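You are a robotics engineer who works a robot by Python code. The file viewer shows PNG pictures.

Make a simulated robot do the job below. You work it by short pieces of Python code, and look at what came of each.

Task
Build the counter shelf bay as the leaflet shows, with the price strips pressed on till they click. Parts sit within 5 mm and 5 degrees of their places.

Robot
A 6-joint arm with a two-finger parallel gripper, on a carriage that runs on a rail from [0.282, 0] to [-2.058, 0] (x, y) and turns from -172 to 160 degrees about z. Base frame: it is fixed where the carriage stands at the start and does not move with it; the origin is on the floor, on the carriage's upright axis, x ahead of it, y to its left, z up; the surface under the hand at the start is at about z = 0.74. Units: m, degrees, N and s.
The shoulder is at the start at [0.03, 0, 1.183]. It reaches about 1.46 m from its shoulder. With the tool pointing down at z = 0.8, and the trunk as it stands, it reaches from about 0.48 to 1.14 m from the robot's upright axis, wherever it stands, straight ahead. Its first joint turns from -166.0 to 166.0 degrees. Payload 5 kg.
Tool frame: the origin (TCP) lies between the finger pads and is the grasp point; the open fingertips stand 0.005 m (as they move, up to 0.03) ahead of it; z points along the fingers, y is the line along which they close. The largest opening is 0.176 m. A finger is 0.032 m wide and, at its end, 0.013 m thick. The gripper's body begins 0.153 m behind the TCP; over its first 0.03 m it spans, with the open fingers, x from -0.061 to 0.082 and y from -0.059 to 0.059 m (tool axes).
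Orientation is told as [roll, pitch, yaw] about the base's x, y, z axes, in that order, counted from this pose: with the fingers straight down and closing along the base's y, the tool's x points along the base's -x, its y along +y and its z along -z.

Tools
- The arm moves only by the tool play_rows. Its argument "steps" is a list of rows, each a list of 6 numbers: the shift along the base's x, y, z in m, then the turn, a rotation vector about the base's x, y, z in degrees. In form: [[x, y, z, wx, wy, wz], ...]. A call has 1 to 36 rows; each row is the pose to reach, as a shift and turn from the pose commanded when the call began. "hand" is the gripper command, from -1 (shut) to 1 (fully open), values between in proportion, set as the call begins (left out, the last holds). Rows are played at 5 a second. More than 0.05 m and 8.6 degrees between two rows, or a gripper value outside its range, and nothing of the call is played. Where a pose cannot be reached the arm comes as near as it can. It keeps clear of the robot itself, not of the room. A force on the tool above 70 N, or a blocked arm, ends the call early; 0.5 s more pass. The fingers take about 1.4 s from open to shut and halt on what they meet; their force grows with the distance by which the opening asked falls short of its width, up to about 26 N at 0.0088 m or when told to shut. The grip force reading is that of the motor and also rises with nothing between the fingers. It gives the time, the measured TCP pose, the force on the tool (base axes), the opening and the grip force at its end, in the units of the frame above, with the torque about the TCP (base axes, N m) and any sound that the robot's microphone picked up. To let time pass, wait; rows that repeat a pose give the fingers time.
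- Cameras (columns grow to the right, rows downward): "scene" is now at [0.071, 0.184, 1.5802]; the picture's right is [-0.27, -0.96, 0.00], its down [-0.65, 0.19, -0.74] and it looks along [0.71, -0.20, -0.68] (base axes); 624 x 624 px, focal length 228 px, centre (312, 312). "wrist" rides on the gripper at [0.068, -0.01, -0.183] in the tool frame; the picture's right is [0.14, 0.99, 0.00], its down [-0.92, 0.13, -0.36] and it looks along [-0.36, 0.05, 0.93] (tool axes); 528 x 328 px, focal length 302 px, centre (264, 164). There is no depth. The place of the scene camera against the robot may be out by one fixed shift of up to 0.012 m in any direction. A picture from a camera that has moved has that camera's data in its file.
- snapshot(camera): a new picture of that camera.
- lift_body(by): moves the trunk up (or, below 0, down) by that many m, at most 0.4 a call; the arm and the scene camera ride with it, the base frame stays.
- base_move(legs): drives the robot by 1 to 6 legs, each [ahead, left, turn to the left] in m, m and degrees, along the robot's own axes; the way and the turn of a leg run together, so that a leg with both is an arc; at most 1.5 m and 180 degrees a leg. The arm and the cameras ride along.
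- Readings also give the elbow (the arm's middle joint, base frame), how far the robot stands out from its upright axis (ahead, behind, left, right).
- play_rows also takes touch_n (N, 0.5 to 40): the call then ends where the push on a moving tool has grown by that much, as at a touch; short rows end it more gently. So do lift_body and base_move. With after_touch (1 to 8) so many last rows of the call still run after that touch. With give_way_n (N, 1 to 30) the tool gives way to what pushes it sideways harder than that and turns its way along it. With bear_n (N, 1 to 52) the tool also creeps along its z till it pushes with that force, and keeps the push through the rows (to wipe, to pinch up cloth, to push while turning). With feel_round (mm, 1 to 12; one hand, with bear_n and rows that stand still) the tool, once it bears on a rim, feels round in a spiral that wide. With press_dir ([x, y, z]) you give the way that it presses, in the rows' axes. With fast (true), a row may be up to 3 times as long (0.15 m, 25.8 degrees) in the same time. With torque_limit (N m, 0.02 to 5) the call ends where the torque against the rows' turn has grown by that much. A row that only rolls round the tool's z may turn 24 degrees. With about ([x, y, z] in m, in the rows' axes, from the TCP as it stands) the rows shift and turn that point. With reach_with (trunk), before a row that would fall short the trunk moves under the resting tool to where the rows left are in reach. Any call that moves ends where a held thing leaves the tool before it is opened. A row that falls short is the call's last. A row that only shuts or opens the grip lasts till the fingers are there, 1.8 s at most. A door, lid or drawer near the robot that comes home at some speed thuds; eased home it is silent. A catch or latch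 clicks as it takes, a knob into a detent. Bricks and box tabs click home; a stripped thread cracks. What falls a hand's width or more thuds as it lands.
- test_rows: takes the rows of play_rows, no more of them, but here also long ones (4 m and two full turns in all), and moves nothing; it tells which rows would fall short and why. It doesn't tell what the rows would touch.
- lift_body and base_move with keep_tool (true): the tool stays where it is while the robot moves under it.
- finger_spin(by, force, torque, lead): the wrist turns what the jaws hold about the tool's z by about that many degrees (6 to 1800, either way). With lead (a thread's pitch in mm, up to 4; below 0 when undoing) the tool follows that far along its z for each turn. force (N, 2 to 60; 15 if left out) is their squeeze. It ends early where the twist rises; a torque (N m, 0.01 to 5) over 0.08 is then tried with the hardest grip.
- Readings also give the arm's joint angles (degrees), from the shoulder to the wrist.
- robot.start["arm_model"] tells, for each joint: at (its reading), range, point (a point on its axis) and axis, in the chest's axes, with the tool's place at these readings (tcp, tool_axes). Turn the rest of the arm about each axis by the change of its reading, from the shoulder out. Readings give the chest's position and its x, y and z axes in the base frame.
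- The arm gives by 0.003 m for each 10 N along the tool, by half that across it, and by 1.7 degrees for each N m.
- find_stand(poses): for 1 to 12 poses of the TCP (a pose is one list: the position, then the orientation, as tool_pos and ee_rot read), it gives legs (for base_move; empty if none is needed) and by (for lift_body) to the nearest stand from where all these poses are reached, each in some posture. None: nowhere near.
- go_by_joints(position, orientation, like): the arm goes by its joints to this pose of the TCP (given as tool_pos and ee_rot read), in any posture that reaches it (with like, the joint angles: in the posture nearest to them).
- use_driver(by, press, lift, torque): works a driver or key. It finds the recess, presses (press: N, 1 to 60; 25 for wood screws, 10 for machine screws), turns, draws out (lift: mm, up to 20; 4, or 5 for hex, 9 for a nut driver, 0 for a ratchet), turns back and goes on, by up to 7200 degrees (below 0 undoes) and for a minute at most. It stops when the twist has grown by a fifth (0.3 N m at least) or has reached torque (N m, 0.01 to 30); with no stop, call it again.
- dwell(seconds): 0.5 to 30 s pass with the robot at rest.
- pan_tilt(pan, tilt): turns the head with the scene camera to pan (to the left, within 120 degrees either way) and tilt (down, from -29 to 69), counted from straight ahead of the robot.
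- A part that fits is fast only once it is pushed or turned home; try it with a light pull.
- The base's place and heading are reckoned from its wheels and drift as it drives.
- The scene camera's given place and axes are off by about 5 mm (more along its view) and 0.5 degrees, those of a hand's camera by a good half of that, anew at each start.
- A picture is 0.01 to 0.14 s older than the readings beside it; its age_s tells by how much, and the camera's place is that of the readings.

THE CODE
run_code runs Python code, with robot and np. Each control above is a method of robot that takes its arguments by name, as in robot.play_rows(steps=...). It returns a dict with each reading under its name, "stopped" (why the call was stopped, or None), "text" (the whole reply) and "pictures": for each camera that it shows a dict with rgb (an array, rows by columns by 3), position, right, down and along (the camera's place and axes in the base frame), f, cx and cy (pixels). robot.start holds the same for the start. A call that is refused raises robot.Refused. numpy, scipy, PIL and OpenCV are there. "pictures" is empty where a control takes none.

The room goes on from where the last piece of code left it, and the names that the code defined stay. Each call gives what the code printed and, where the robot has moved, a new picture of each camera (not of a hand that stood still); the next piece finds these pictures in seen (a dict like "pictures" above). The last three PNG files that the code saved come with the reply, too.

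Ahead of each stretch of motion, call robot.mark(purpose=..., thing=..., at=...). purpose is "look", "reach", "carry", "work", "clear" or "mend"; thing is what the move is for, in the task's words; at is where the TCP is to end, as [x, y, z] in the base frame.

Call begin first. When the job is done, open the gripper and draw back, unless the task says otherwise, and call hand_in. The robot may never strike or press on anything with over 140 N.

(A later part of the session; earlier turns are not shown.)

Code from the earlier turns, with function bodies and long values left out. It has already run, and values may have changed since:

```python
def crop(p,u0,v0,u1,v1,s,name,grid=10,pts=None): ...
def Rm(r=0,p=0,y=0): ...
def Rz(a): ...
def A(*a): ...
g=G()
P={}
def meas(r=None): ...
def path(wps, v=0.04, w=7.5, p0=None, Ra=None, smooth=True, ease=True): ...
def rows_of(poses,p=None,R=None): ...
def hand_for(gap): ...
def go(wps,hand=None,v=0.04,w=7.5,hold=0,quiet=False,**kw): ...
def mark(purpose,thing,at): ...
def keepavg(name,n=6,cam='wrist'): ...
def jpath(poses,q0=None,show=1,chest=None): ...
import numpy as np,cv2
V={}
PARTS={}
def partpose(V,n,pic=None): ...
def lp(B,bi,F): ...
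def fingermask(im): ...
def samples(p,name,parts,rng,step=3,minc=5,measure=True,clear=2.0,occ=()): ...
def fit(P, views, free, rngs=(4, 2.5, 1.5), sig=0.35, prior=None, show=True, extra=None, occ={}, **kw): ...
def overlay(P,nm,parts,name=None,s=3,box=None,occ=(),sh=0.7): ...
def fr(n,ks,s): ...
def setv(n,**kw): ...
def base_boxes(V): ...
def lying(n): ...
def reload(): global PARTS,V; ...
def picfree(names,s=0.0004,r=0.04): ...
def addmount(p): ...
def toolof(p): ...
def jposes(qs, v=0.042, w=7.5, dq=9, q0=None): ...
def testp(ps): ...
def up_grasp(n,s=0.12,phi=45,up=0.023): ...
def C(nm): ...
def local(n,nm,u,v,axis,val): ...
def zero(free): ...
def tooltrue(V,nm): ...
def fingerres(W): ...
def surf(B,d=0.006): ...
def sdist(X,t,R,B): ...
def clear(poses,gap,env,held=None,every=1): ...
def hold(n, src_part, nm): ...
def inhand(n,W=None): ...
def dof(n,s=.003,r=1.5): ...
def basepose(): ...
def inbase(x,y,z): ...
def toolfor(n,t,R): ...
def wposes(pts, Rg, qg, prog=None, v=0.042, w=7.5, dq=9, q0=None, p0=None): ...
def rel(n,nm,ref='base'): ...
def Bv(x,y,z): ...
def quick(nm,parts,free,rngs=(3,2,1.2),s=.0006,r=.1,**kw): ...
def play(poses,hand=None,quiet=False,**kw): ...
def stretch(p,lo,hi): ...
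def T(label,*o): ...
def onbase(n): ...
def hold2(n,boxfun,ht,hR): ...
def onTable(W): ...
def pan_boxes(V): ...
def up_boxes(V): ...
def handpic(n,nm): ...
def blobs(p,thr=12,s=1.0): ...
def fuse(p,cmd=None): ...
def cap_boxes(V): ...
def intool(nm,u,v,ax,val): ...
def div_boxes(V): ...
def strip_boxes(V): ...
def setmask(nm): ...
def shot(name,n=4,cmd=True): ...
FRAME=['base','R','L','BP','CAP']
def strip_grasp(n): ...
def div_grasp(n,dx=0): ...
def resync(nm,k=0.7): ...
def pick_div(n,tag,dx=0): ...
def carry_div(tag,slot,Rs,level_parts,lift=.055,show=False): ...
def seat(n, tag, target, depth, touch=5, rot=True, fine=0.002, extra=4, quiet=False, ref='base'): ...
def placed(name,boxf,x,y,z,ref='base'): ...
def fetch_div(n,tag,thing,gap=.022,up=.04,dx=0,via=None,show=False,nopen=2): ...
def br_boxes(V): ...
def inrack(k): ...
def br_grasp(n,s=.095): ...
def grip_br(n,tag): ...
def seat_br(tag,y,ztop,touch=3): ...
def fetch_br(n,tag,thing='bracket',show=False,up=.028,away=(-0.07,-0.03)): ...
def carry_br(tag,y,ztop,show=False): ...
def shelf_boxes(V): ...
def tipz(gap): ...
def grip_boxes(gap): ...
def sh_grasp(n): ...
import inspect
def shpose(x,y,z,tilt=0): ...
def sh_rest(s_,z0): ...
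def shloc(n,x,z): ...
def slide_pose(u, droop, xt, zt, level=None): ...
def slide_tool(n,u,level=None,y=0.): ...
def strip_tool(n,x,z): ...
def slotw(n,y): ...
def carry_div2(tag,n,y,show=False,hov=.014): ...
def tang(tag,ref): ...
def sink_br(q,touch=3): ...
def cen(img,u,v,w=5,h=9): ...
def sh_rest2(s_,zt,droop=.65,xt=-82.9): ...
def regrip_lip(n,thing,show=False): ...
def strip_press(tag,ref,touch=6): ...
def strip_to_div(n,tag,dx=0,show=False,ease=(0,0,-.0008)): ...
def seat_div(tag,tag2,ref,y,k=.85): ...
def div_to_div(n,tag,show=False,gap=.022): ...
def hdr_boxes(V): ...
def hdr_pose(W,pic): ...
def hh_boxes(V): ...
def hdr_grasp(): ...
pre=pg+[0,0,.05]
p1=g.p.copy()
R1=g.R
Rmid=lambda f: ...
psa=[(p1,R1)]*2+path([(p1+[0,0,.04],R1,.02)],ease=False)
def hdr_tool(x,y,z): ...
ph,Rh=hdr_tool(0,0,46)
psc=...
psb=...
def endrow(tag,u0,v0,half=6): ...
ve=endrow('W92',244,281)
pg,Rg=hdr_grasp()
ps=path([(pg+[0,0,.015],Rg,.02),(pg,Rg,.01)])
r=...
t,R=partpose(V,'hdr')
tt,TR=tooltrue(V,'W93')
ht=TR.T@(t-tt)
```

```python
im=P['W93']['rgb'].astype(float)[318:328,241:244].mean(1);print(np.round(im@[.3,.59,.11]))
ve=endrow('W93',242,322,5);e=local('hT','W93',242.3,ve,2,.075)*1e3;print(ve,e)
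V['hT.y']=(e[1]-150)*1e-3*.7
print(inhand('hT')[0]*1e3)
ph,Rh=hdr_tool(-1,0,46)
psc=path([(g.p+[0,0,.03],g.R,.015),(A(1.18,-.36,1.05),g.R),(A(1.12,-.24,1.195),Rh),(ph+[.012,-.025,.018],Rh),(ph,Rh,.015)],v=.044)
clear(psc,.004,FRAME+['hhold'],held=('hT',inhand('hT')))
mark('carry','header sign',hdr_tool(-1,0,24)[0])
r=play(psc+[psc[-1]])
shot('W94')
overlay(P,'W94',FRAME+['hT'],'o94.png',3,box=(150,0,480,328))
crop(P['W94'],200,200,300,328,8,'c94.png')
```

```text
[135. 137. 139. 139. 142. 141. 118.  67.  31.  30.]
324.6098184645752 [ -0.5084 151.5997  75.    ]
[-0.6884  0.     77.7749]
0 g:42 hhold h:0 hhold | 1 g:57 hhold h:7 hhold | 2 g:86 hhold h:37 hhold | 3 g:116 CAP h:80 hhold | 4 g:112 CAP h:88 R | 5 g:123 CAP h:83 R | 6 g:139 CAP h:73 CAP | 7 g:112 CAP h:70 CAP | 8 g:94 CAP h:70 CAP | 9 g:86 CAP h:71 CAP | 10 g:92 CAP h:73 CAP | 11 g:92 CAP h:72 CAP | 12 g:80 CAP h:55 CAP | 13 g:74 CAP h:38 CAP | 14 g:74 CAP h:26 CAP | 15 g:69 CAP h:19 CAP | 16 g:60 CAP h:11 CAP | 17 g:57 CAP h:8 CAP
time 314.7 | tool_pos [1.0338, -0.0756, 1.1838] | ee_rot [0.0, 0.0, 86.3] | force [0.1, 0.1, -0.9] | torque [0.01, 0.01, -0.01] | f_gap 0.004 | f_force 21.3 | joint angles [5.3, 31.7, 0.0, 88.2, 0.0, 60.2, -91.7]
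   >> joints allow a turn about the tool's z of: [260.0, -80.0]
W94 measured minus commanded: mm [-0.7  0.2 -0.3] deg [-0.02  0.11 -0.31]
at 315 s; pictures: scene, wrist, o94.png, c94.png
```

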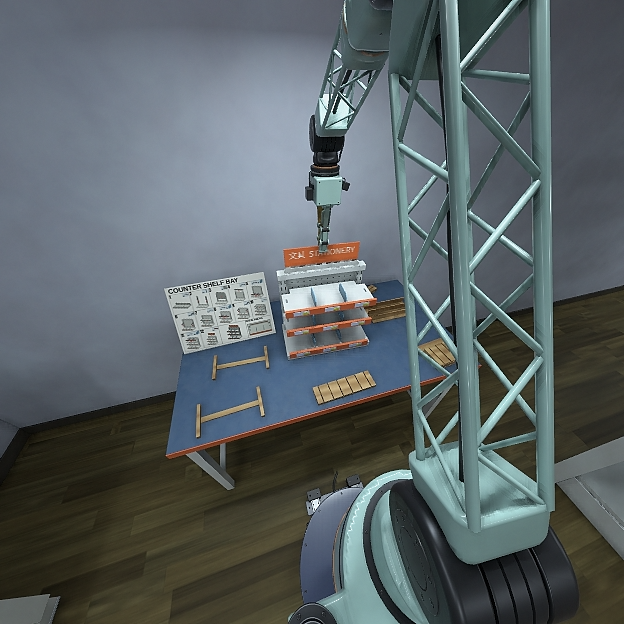

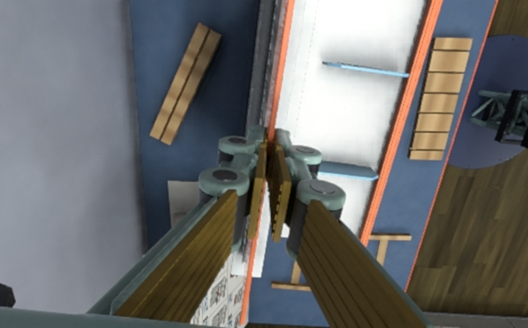

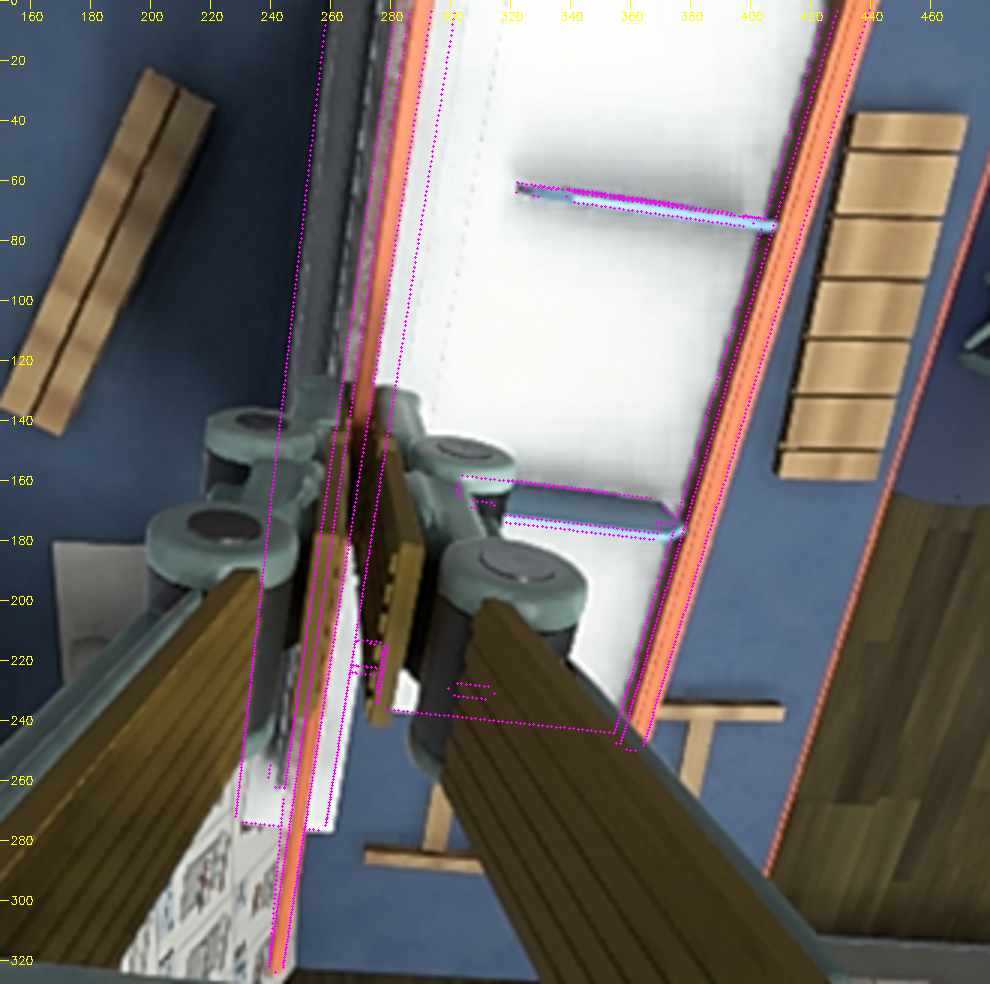

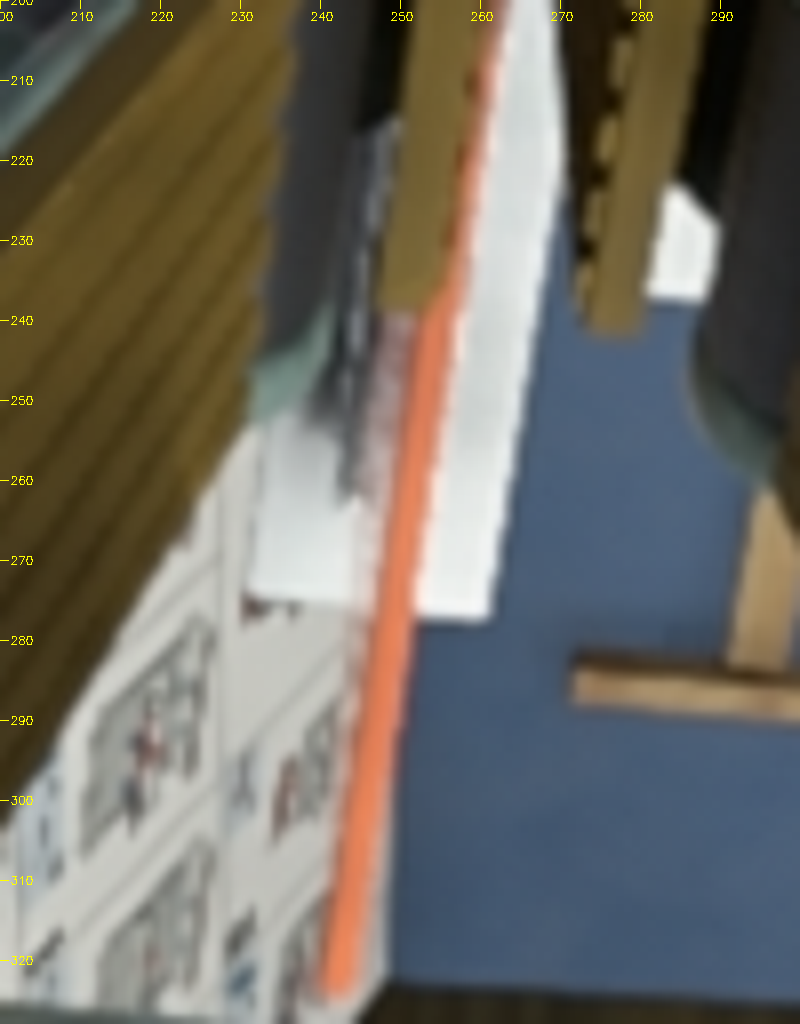

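```python
quick('W94',['hT'],{'hT.x':.0005,'hT.rz':.2},rngs=(1.5,1.2),s=.00003,r=.005)
V['hT.x']=min(max(V['hT.x'],-.0003),.0003)
V['W94.dx']=.0025
quick('W94',['CAP'],{},rngs=(2.5,1.5,1.2),s=.003,r=.1,occ={'W94':['hT']})
rel('hT','W94','CAP')
overlay(P,'W94',['CAP','hT'],'o94.png',8,box=(215,200,315,328))
overlay(P,'W94',['CAP','hT'],'o94b.png',8,box=(230,0,330,128))
crop(P['W94'],230,0,330,128,8,'c94.png')
```

```text
W94/hT n205 m0.26
hT.x=-0.2(0.0)  hT.rz=-0.08(0.02)  W94.dx=0.0(0.0)  W94.dy=0.0(0.0)  W94.dz=-0.0(0.0)  W94.drx=0.00(0.00)  W94.dry=-0.00(0.00)  W94.drz=0.00(0.00)
W94/CAP n88 m0.15
W94.dx=1.8(0.5)  W94.dy=5.4(1.4)  W94.dz=-6.6(1.5)  W94.drx=0.01(0.10)  W94.dry=-0.01(0.10)  W94.drz=-0.14(0.05)
hT in CAP mm [-0.4  5.7 39.2] deg [-0.01  0.1  -0.53]
at 315 s; pictures: o94.png, o94b.png, c94.png
```

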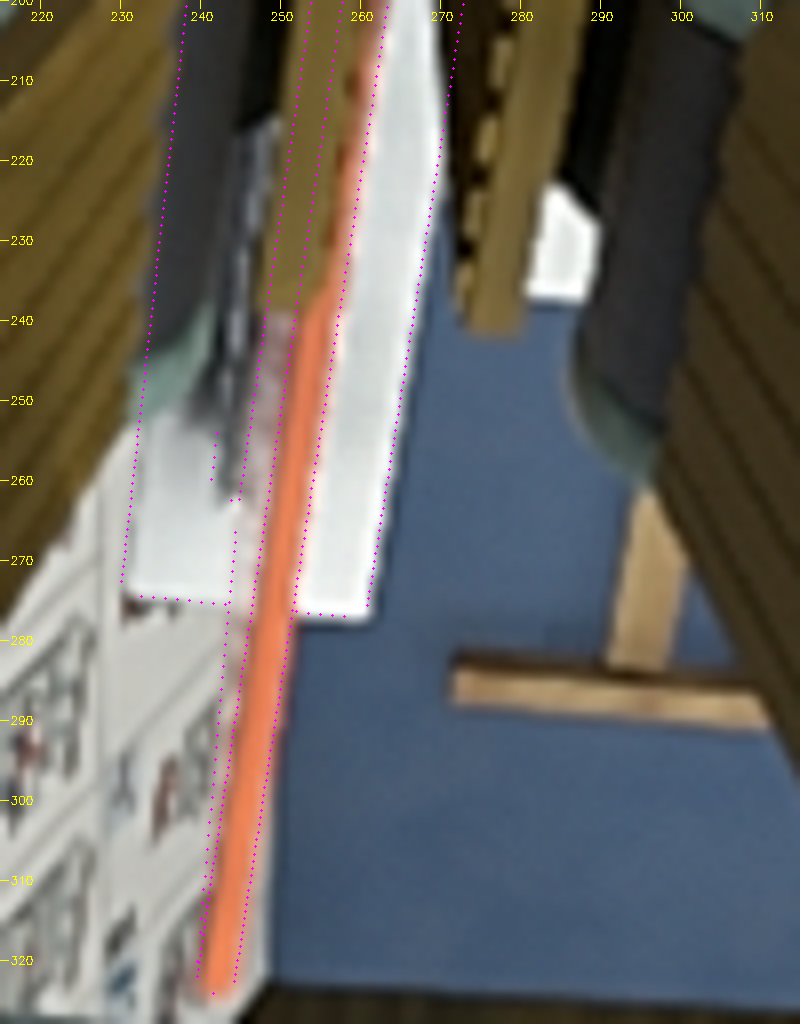

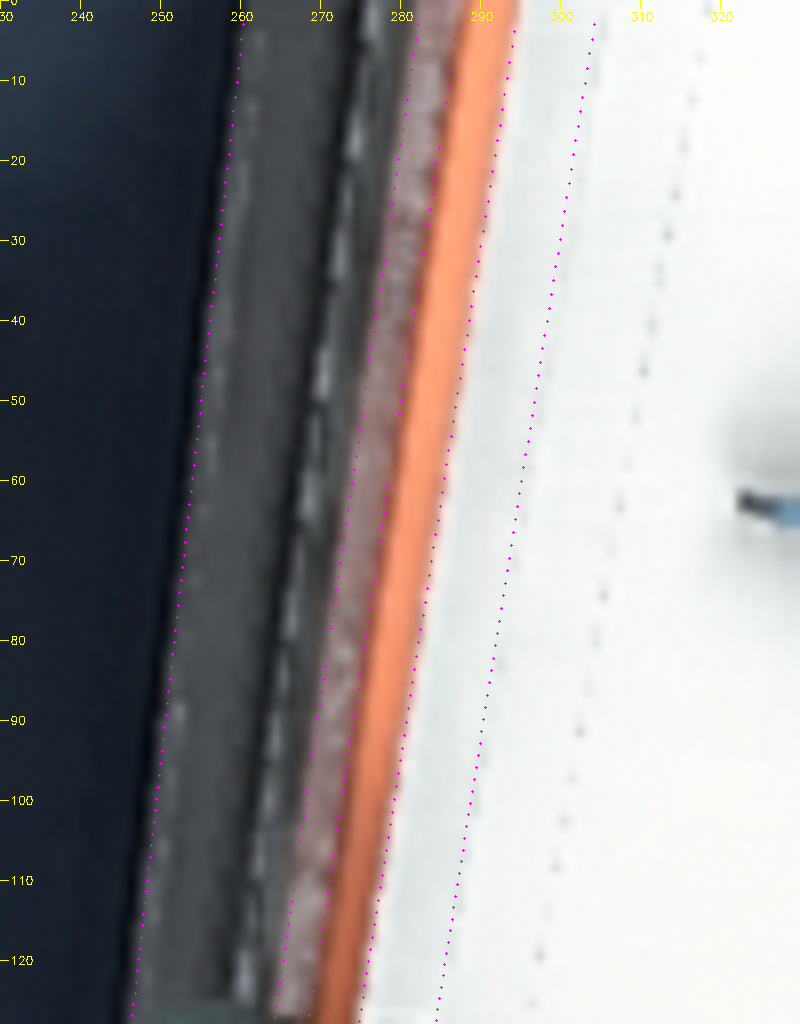

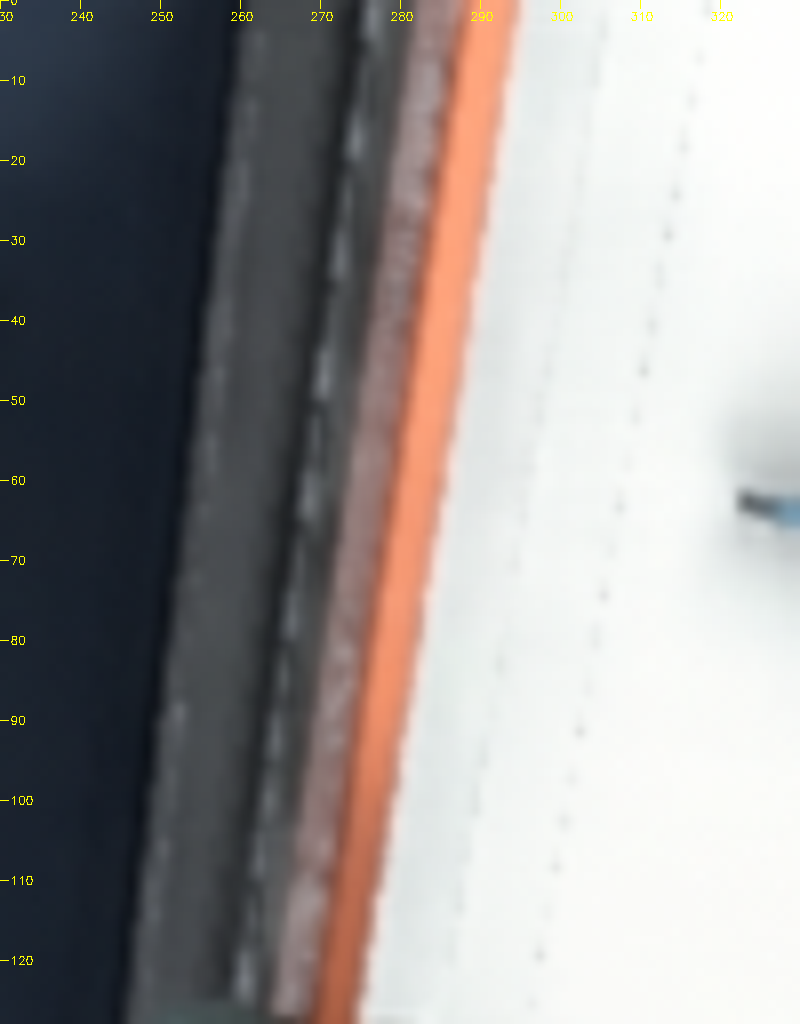

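```python
for k in('dx','dy','dz','drx','dry','drz'): V['W94.'+k]=0.
V['W94.dx']=.002
free={'W94.dx':.003,'W94.dy':.001,'W94.dz':.0004,'W94.drx':.05,'W94.dry':.05,'W94.drz':.3,'CP.t':.0005}
t0=V['CP.t']
fit(P,{'W94':['CAP']},free,(2,1.5,1.2),show=2,clear=1.5,prior={k:0. for k in free if k!='CP.t'},occ={'W94':['hT']})
a,b=rel('hT','W94','CAP')
print(local('CAP','W94',255,endrow('W94',256,277,4),2,.0237)*1e3, local('CAP','W94',240,endrow('W94',240,275,3),2,.0237)*1e3)
overlay(P,'W94',['CAP','hT'],'o94.png',8,box=(215,200,315,328))
```

```text
W94/CAP n101 m0.11
W94.dx=2.1(0.3)  W94.dy=-0.2(0.5)  W94.dz=-0.1(0.4)  W94.drx=-0.00(0.05)  W94.dry=-0.00(0.05)  W94.drz=0.01(0.07)  CP.t=18.6(0.1)
hT in CAP mm [ 0.  -0.  45.7] deg [-0.03  0.11 -0.38]
[-11.7996 184.7917  23.7   ] [  6.2024 183.9444  23.7   ]
at 315 s; pictures: o94.png
```

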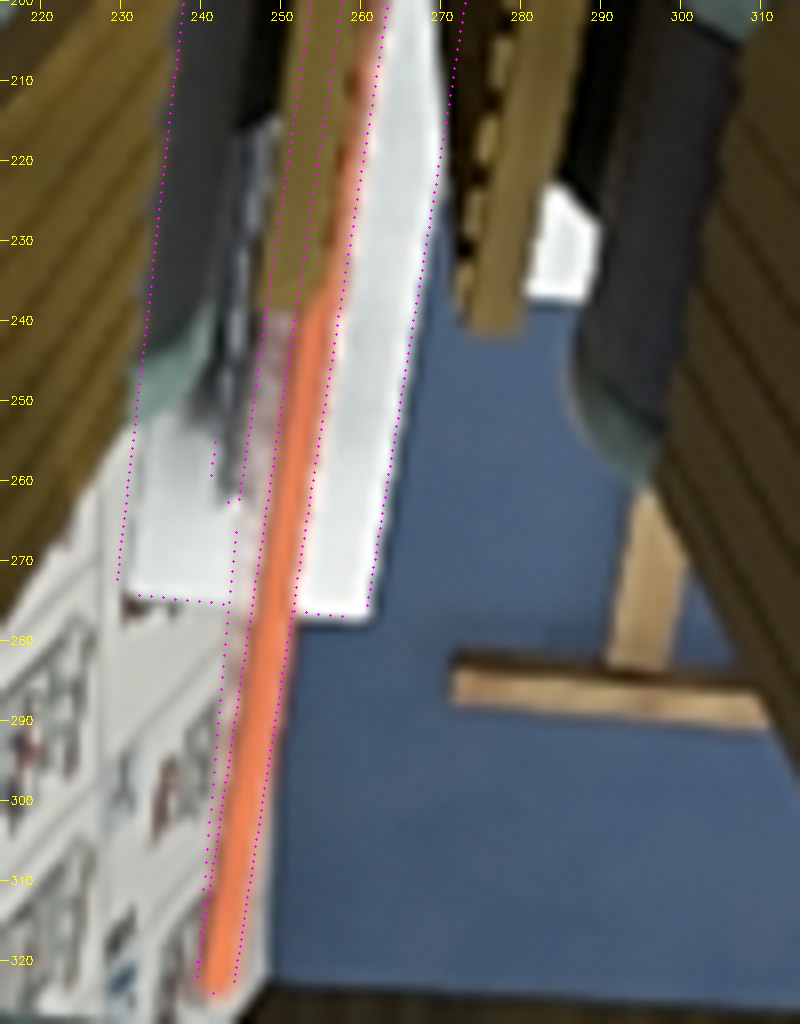

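```python
V['CP.t']=t0
p0=g.p.copy();R1=Rz(.33)@g.R;z0=meas()[0][2]
r=go([(p0+[0,0,-.005],R1,.003),(p0+[0,0,-.014],R1,.002),(p0+[0,0,-.028],R1,.002)],touch_n=4)
print('went down %.1f of 22'%((z0-meas()[0][2])*1e3))
shot('W95',cmd=False)
for k in('dx','dy','dz','drx','dry','drz'): V['W95.'+k]=0.
V['W95.dx']=.002
free={'W95.dx':.003,'W95.dy':.0015,'W95.dz':.0008,'W95.drx':.05,'W95.dry':.05,'W95.drz':.3,'CP.t':.0005}
fit(P,{'W95':['CAP']},free,(3,2,1.2),show=2,clear=1.5,prior={k:0. for k in free if k!='CP.t'},occ={'W95':['hT']})
V['CP.t']=t0
a,b=rel('hT','W95','CAP')
overlay(P,'W95',['CAP','hT'],'o95.png',8,box=(215,200,315,328))
keepavg('S95',8,'scene');crop(P['S95'],265,225,385,365,8,'s95.png')
```

```text
time 317.9 | tool_pos [1.0345, -0.076, 1.1628] | ee_rot [0.2, -0.1, 86.8] | force [-0.8, 0.3, 0.0] | torque [-0.06, -0.02, -0.02] | f_gap 0.004 | f_force 21.4 | joint angles [5.3, 32.5, 0.0, 89.6, 0.0, 58.1, -92.2]
   >> joints allow a turn about the tool's z of: [260.0, -80.0]
   >> stopped in row 14: the force on the tool changed by as much as was asked; the commanded pose now lies on the row's line, as far along as the tool got
went down 21.0 of 22
W95 measured minus commanded: mm [-2.1 -0.9 -0.8] deg [ 0.01  0.19 -0.15]
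W95/CAP n105 m0.11
W95.dx=2.9(0.3)  W95.dy=-0.1(0.8)  W95.dz=-0.1(0.7)  W95.drx=-0.00(0.05)  W95.dry=-0.00(0.05)  W95.drz=-0.13(0.04)  CP.t=18.4(0.1)
hT in CAP mm [-0.4 -1.  24. ] deg [ 0.    0.19 -0.03]
at 318 s; pictures: scene, wrist, o95.png, s95.png
```

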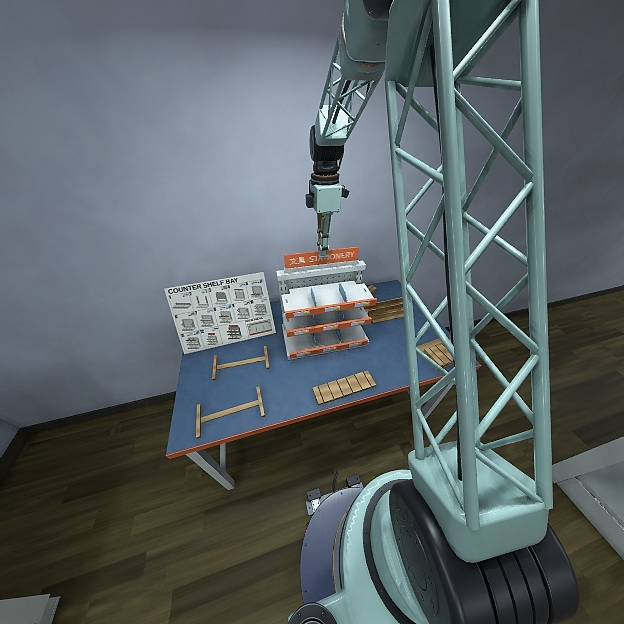

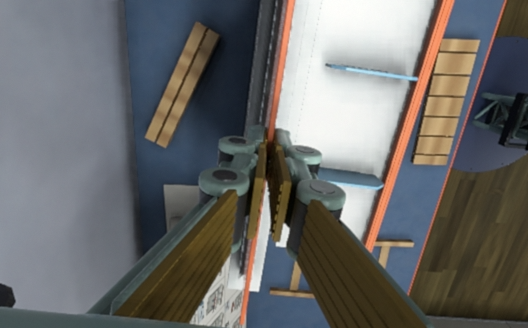

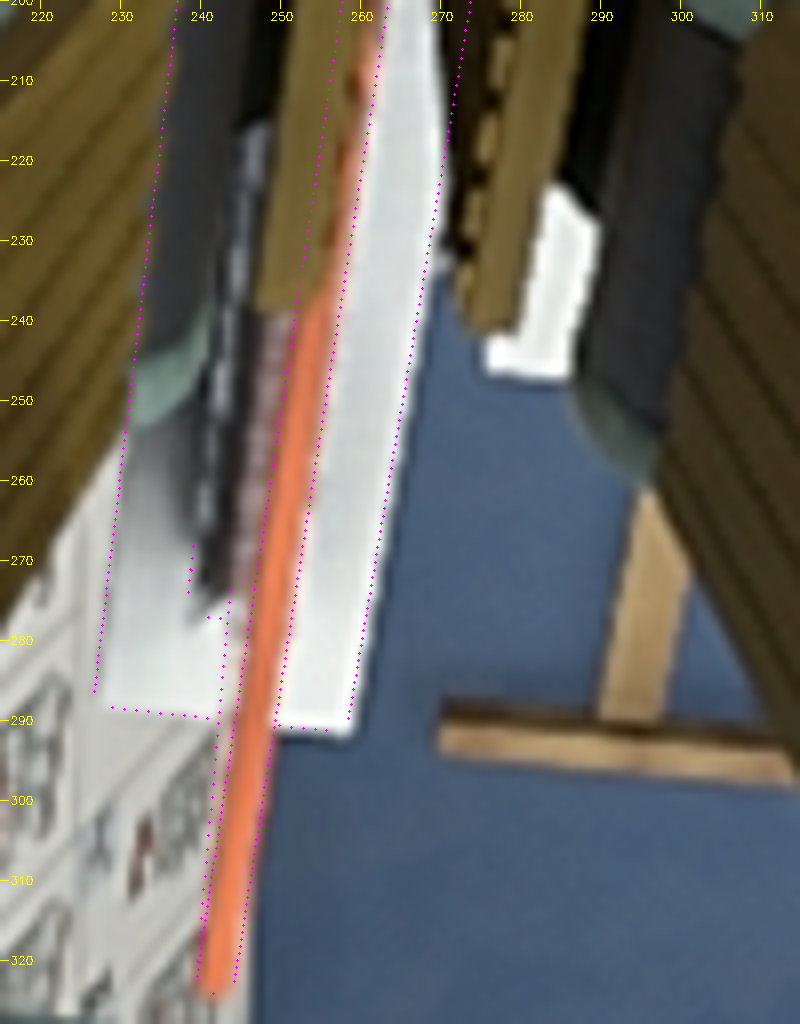

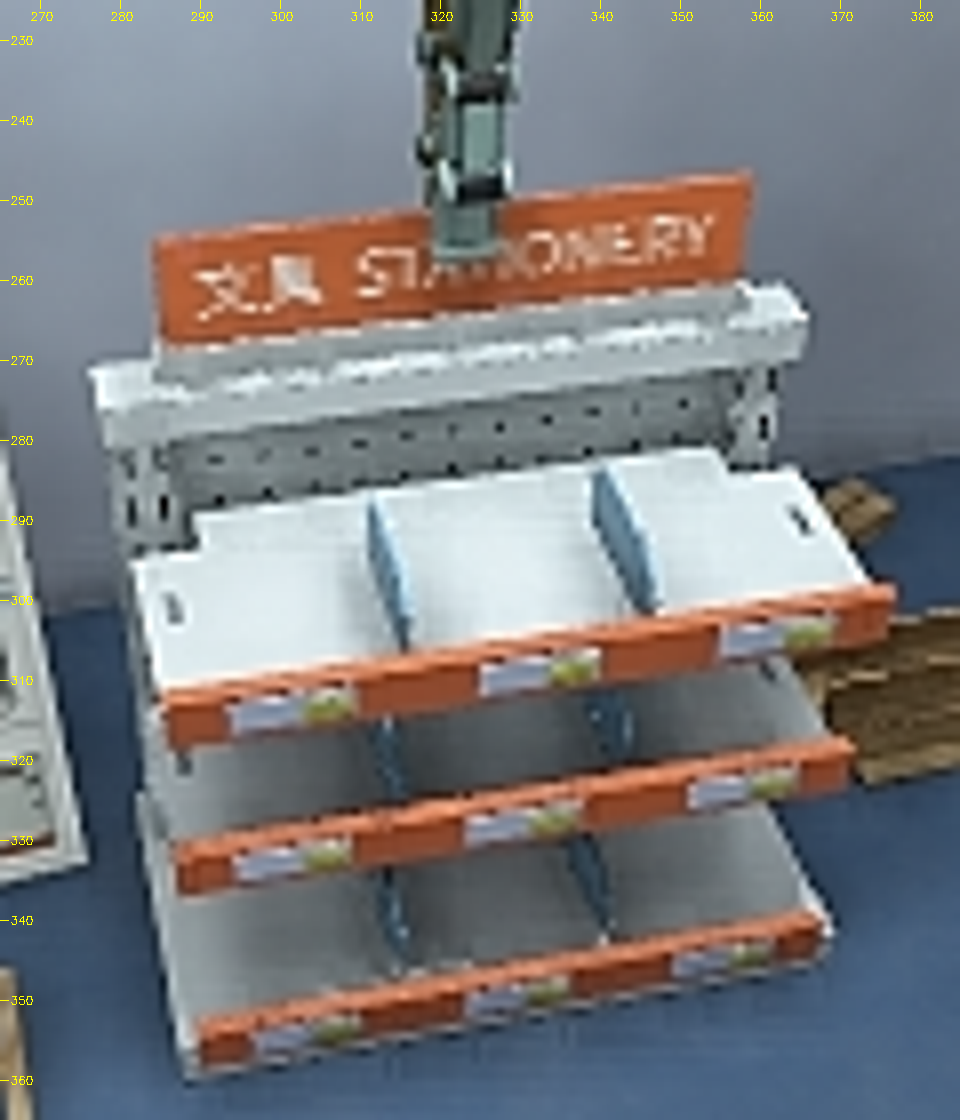

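```python
placed('HDR',hdr_boxes,-.0003,-.0005,.0238,ref='CAP')
p1=g.p.copy();R1=g.R
pa=[(p1,R1)]*3+path([(p1+[0,0,.05],R1,.018)],ease=False)
pb=path([(p1+[-.05,-.04,.075],R1),(A(.86,-.30,1.24),R1)],v=.04,p0=pa[-1][0],Ra=R1)
clear(pa+pb,.04,FRAME);testp(pa+pb)
mark('clear','header sign',pb[-1][0])
r=play(pa+pb,hand_for(.04))
shot('W96');keepavg('S96',10,'scene')
crop(P['S96'],265,225,385,365,8,'s96.png')
overlay(P,'W96',FRAME,'o96.png',3,box=(0,0,400,328))
```

```text
0 g:17 HDR | 1 g:17 HDR | 2 g:17 HDR | 3 g:17 HDR | 4 g:19 HDR | 5 g:29 HDR | 6 g:31 HDR | 7 g:45 HDR | 8 g:55 HDR | 9 g:66 HDR | 10 g:80 HDR | 11 g:96 HDR | 12 g:115 HDR | 13 g:141 HDR | 14 g:154 HDR
15 every row is in reach
time 322.0 | tool_pos [0.8586, -0.3003, 1.2386] | ee_rot [-0.1, -0.3, 86.7] | force [-0.8, -0.6, 0.0] | torque [0.02, -0.03, 0.0] | f_gap 0.0402 | f_force 0.1 | joint angles [25.7, 20.6, 0.0, 100.4, 0.4, 59.0, -112.8]
   >> joints allow a turn about the tool's z of: [280.0, -60.0]
W96 measured minus commanded: mm [-0.5  0.  -0.6] deg [ 0.36 -0.06 -0.2 ]
at 322 s; pictures: scene, wrist, s96.png, o96.png
```

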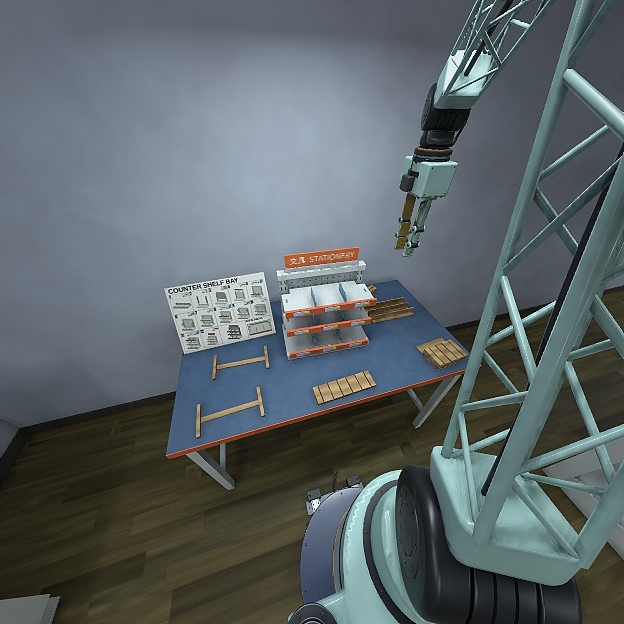

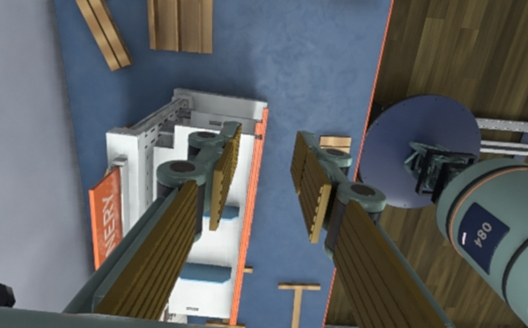

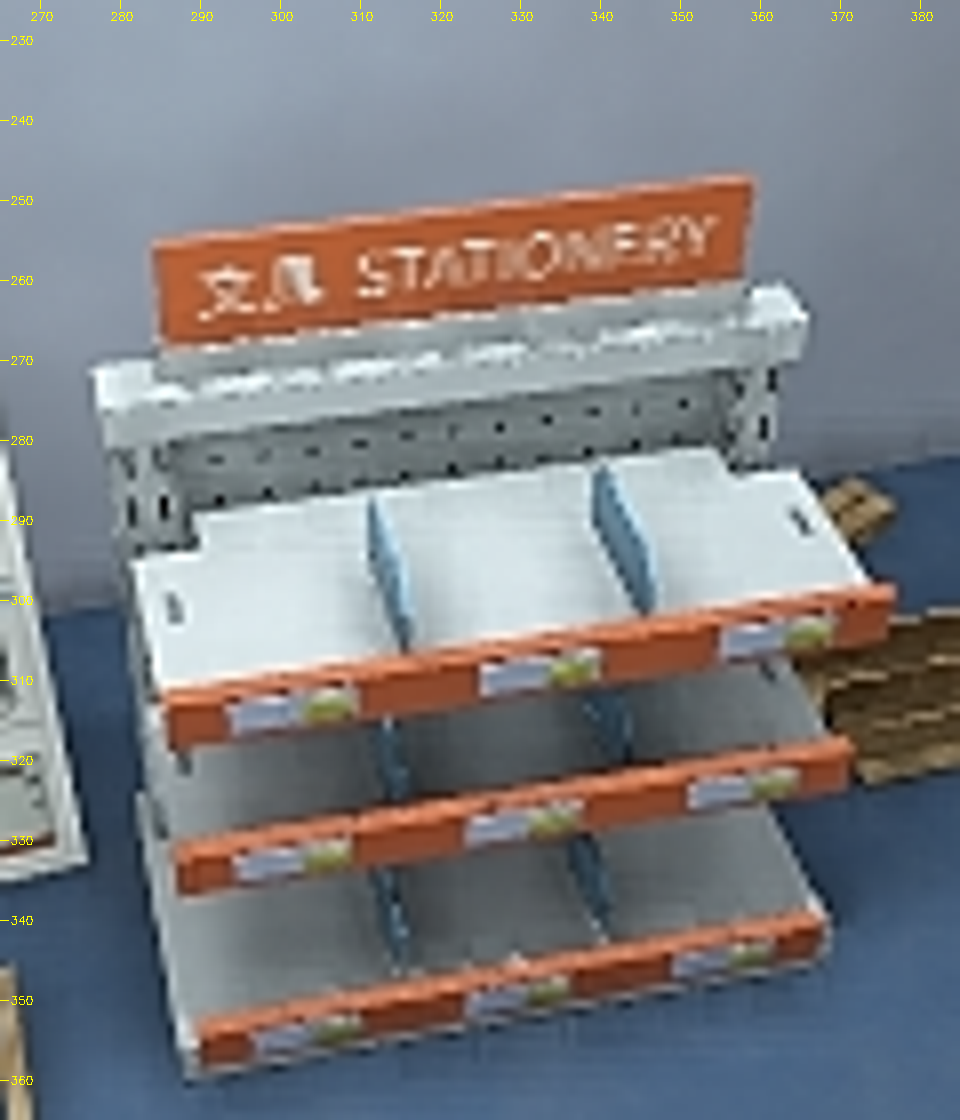

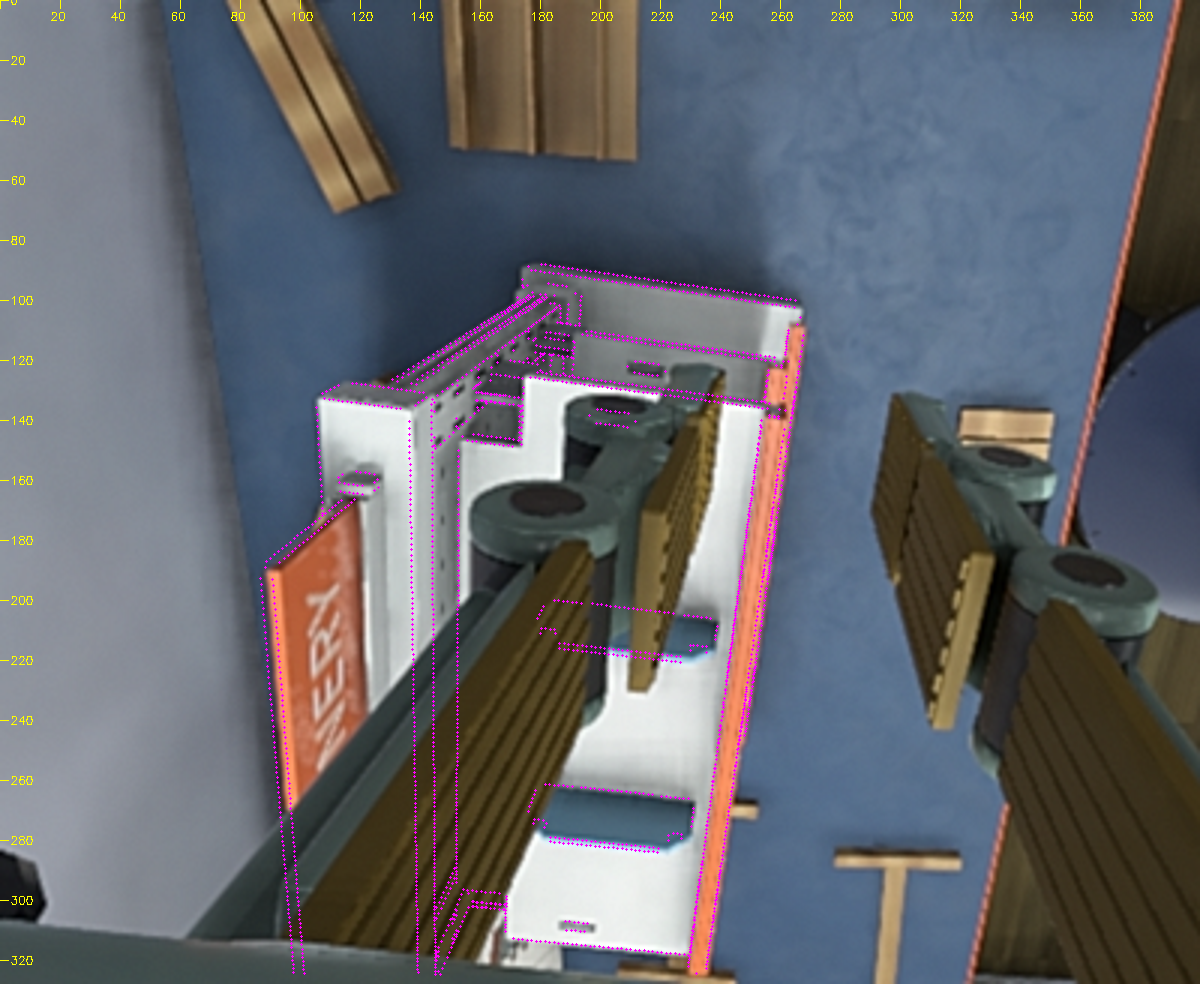

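```python
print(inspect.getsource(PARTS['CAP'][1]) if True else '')
V['CAP.x']=-.001
parts=['base','CAP','HDR','H1','H0','D4','D5']
free={**fr('CAP','x y',.002),**fr('HDR','y',.002),'HDR.ry':2.,**fr('H1','x y',.002),**fr('H0','x y',.002),'D4.rx':2.,'D5.rx':2.,'D5.x':.001}
quick('W96',parts,free,rngs=(3,2,1.2),s=.0008,r=.08,occ={'W96':[f for f in FRAME if f not in parts]})
for n in('H0','S1','H1','S2','D4','D5','CAP','HDR'): rel(n,'W96')
overlay(P,'W96',FRAME,'o96.png',5,box=(70,80,290,328))
crop(P['W68'],285,155,528,328,6,'leaf.png')
```

```text
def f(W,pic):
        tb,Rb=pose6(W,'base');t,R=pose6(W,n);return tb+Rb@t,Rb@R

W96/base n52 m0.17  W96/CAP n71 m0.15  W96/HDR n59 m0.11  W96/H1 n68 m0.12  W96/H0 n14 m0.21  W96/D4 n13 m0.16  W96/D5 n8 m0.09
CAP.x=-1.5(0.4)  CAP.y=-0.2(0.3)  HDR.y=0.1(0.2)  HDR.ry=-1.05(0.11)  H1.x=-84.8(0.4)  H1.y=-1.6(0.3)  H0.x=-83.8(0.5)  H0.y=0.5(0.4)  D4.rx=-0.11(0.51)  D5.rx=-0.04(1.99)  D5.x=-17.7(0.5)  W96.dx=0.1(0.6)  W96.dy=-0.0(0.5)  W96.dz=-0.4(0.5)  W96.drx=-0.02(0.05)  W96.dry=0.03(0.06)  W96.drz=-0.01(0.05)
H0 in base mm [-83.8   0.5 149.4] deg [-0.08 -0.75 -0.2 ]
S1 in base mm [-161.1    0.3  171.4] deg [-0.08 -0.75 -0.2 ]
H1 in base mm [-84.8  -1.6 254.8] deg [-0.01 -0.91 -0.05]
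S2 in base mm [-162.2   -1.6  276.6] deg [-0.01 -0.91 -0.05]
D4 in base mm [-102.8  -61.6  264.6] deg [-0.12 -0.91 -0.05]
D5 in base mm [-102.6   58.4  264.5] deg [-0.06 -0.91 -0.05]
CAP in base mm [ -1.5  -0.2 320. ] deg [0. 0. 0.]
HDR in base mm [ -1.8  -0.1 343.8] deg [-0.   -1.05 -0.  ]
at 322 s; pictures: o96.png, leaf.png
```

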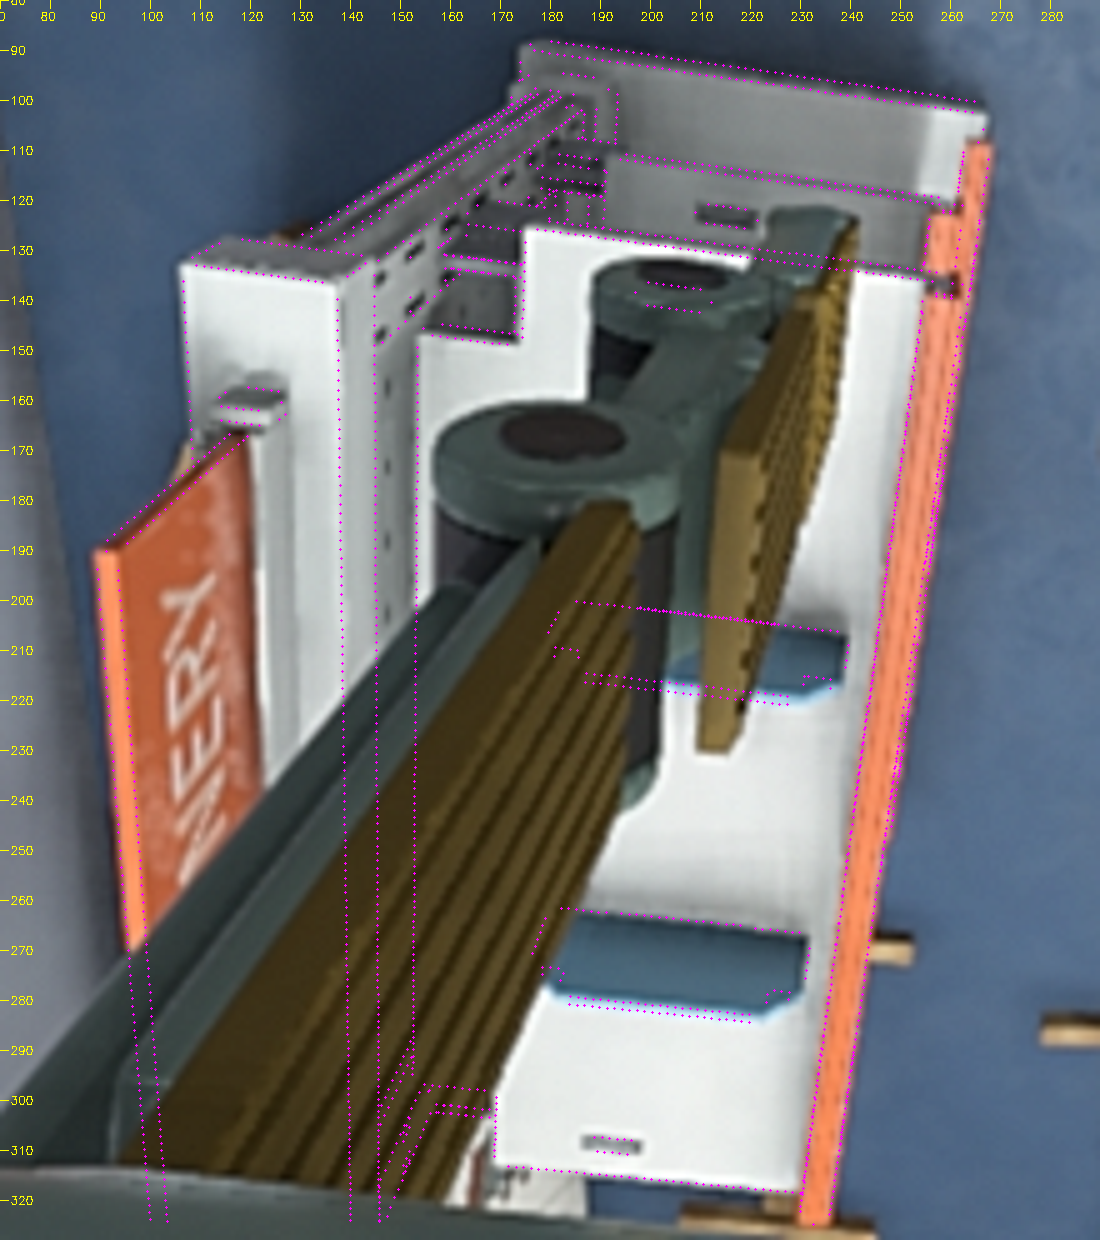

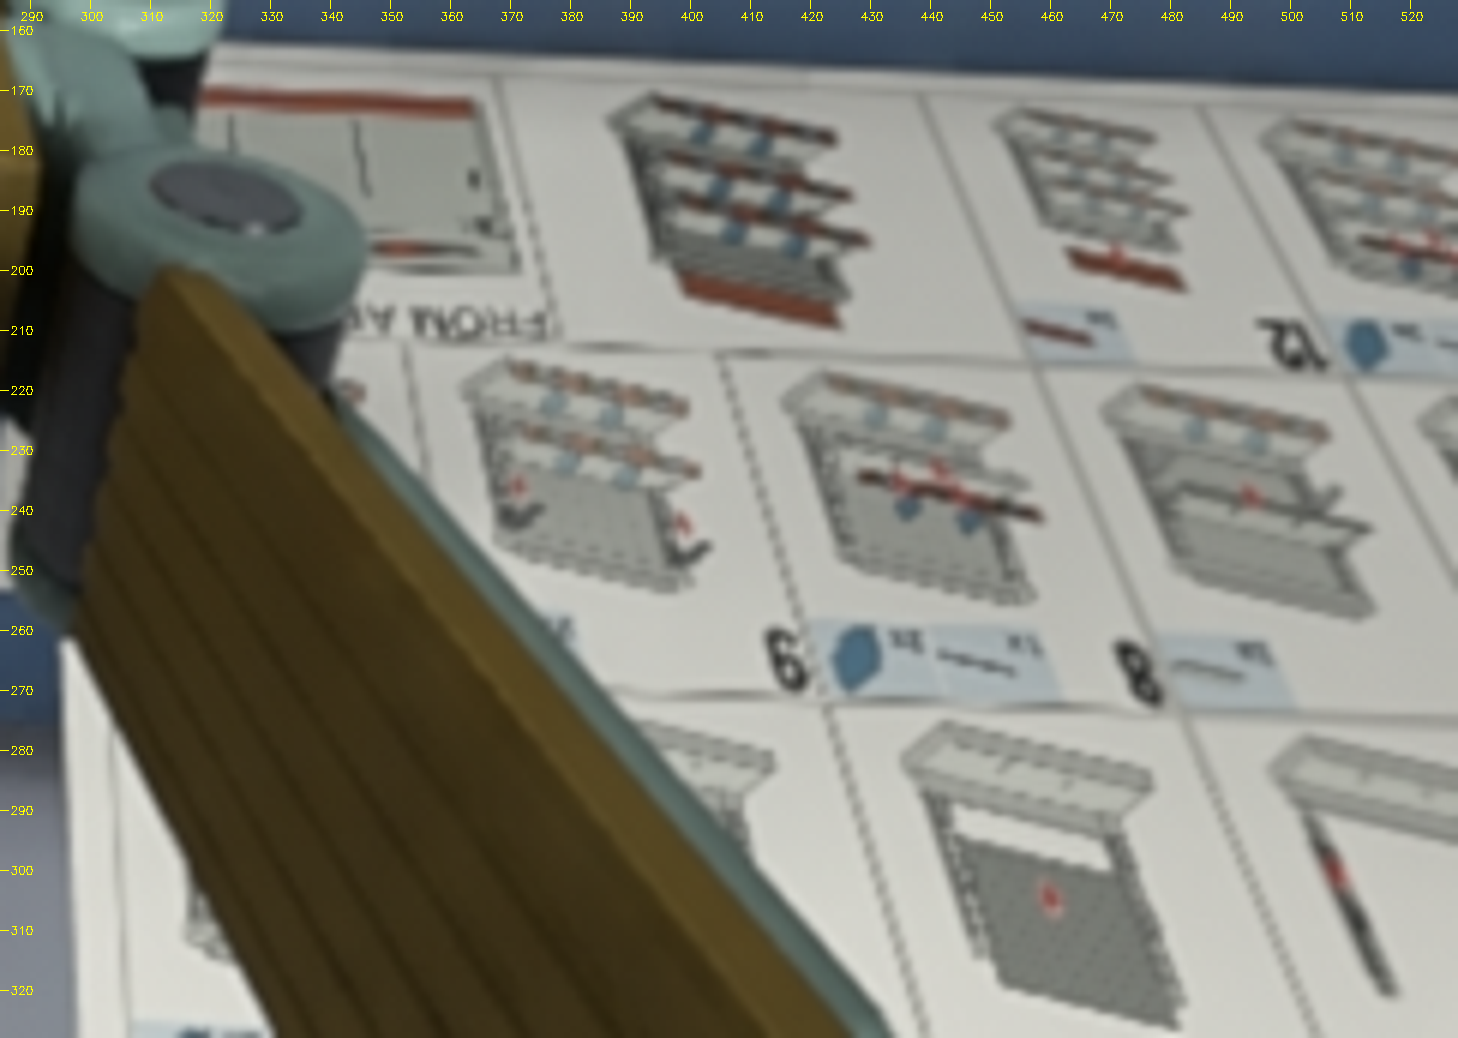

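Request:
hand_in()

```text
Handed in.
```

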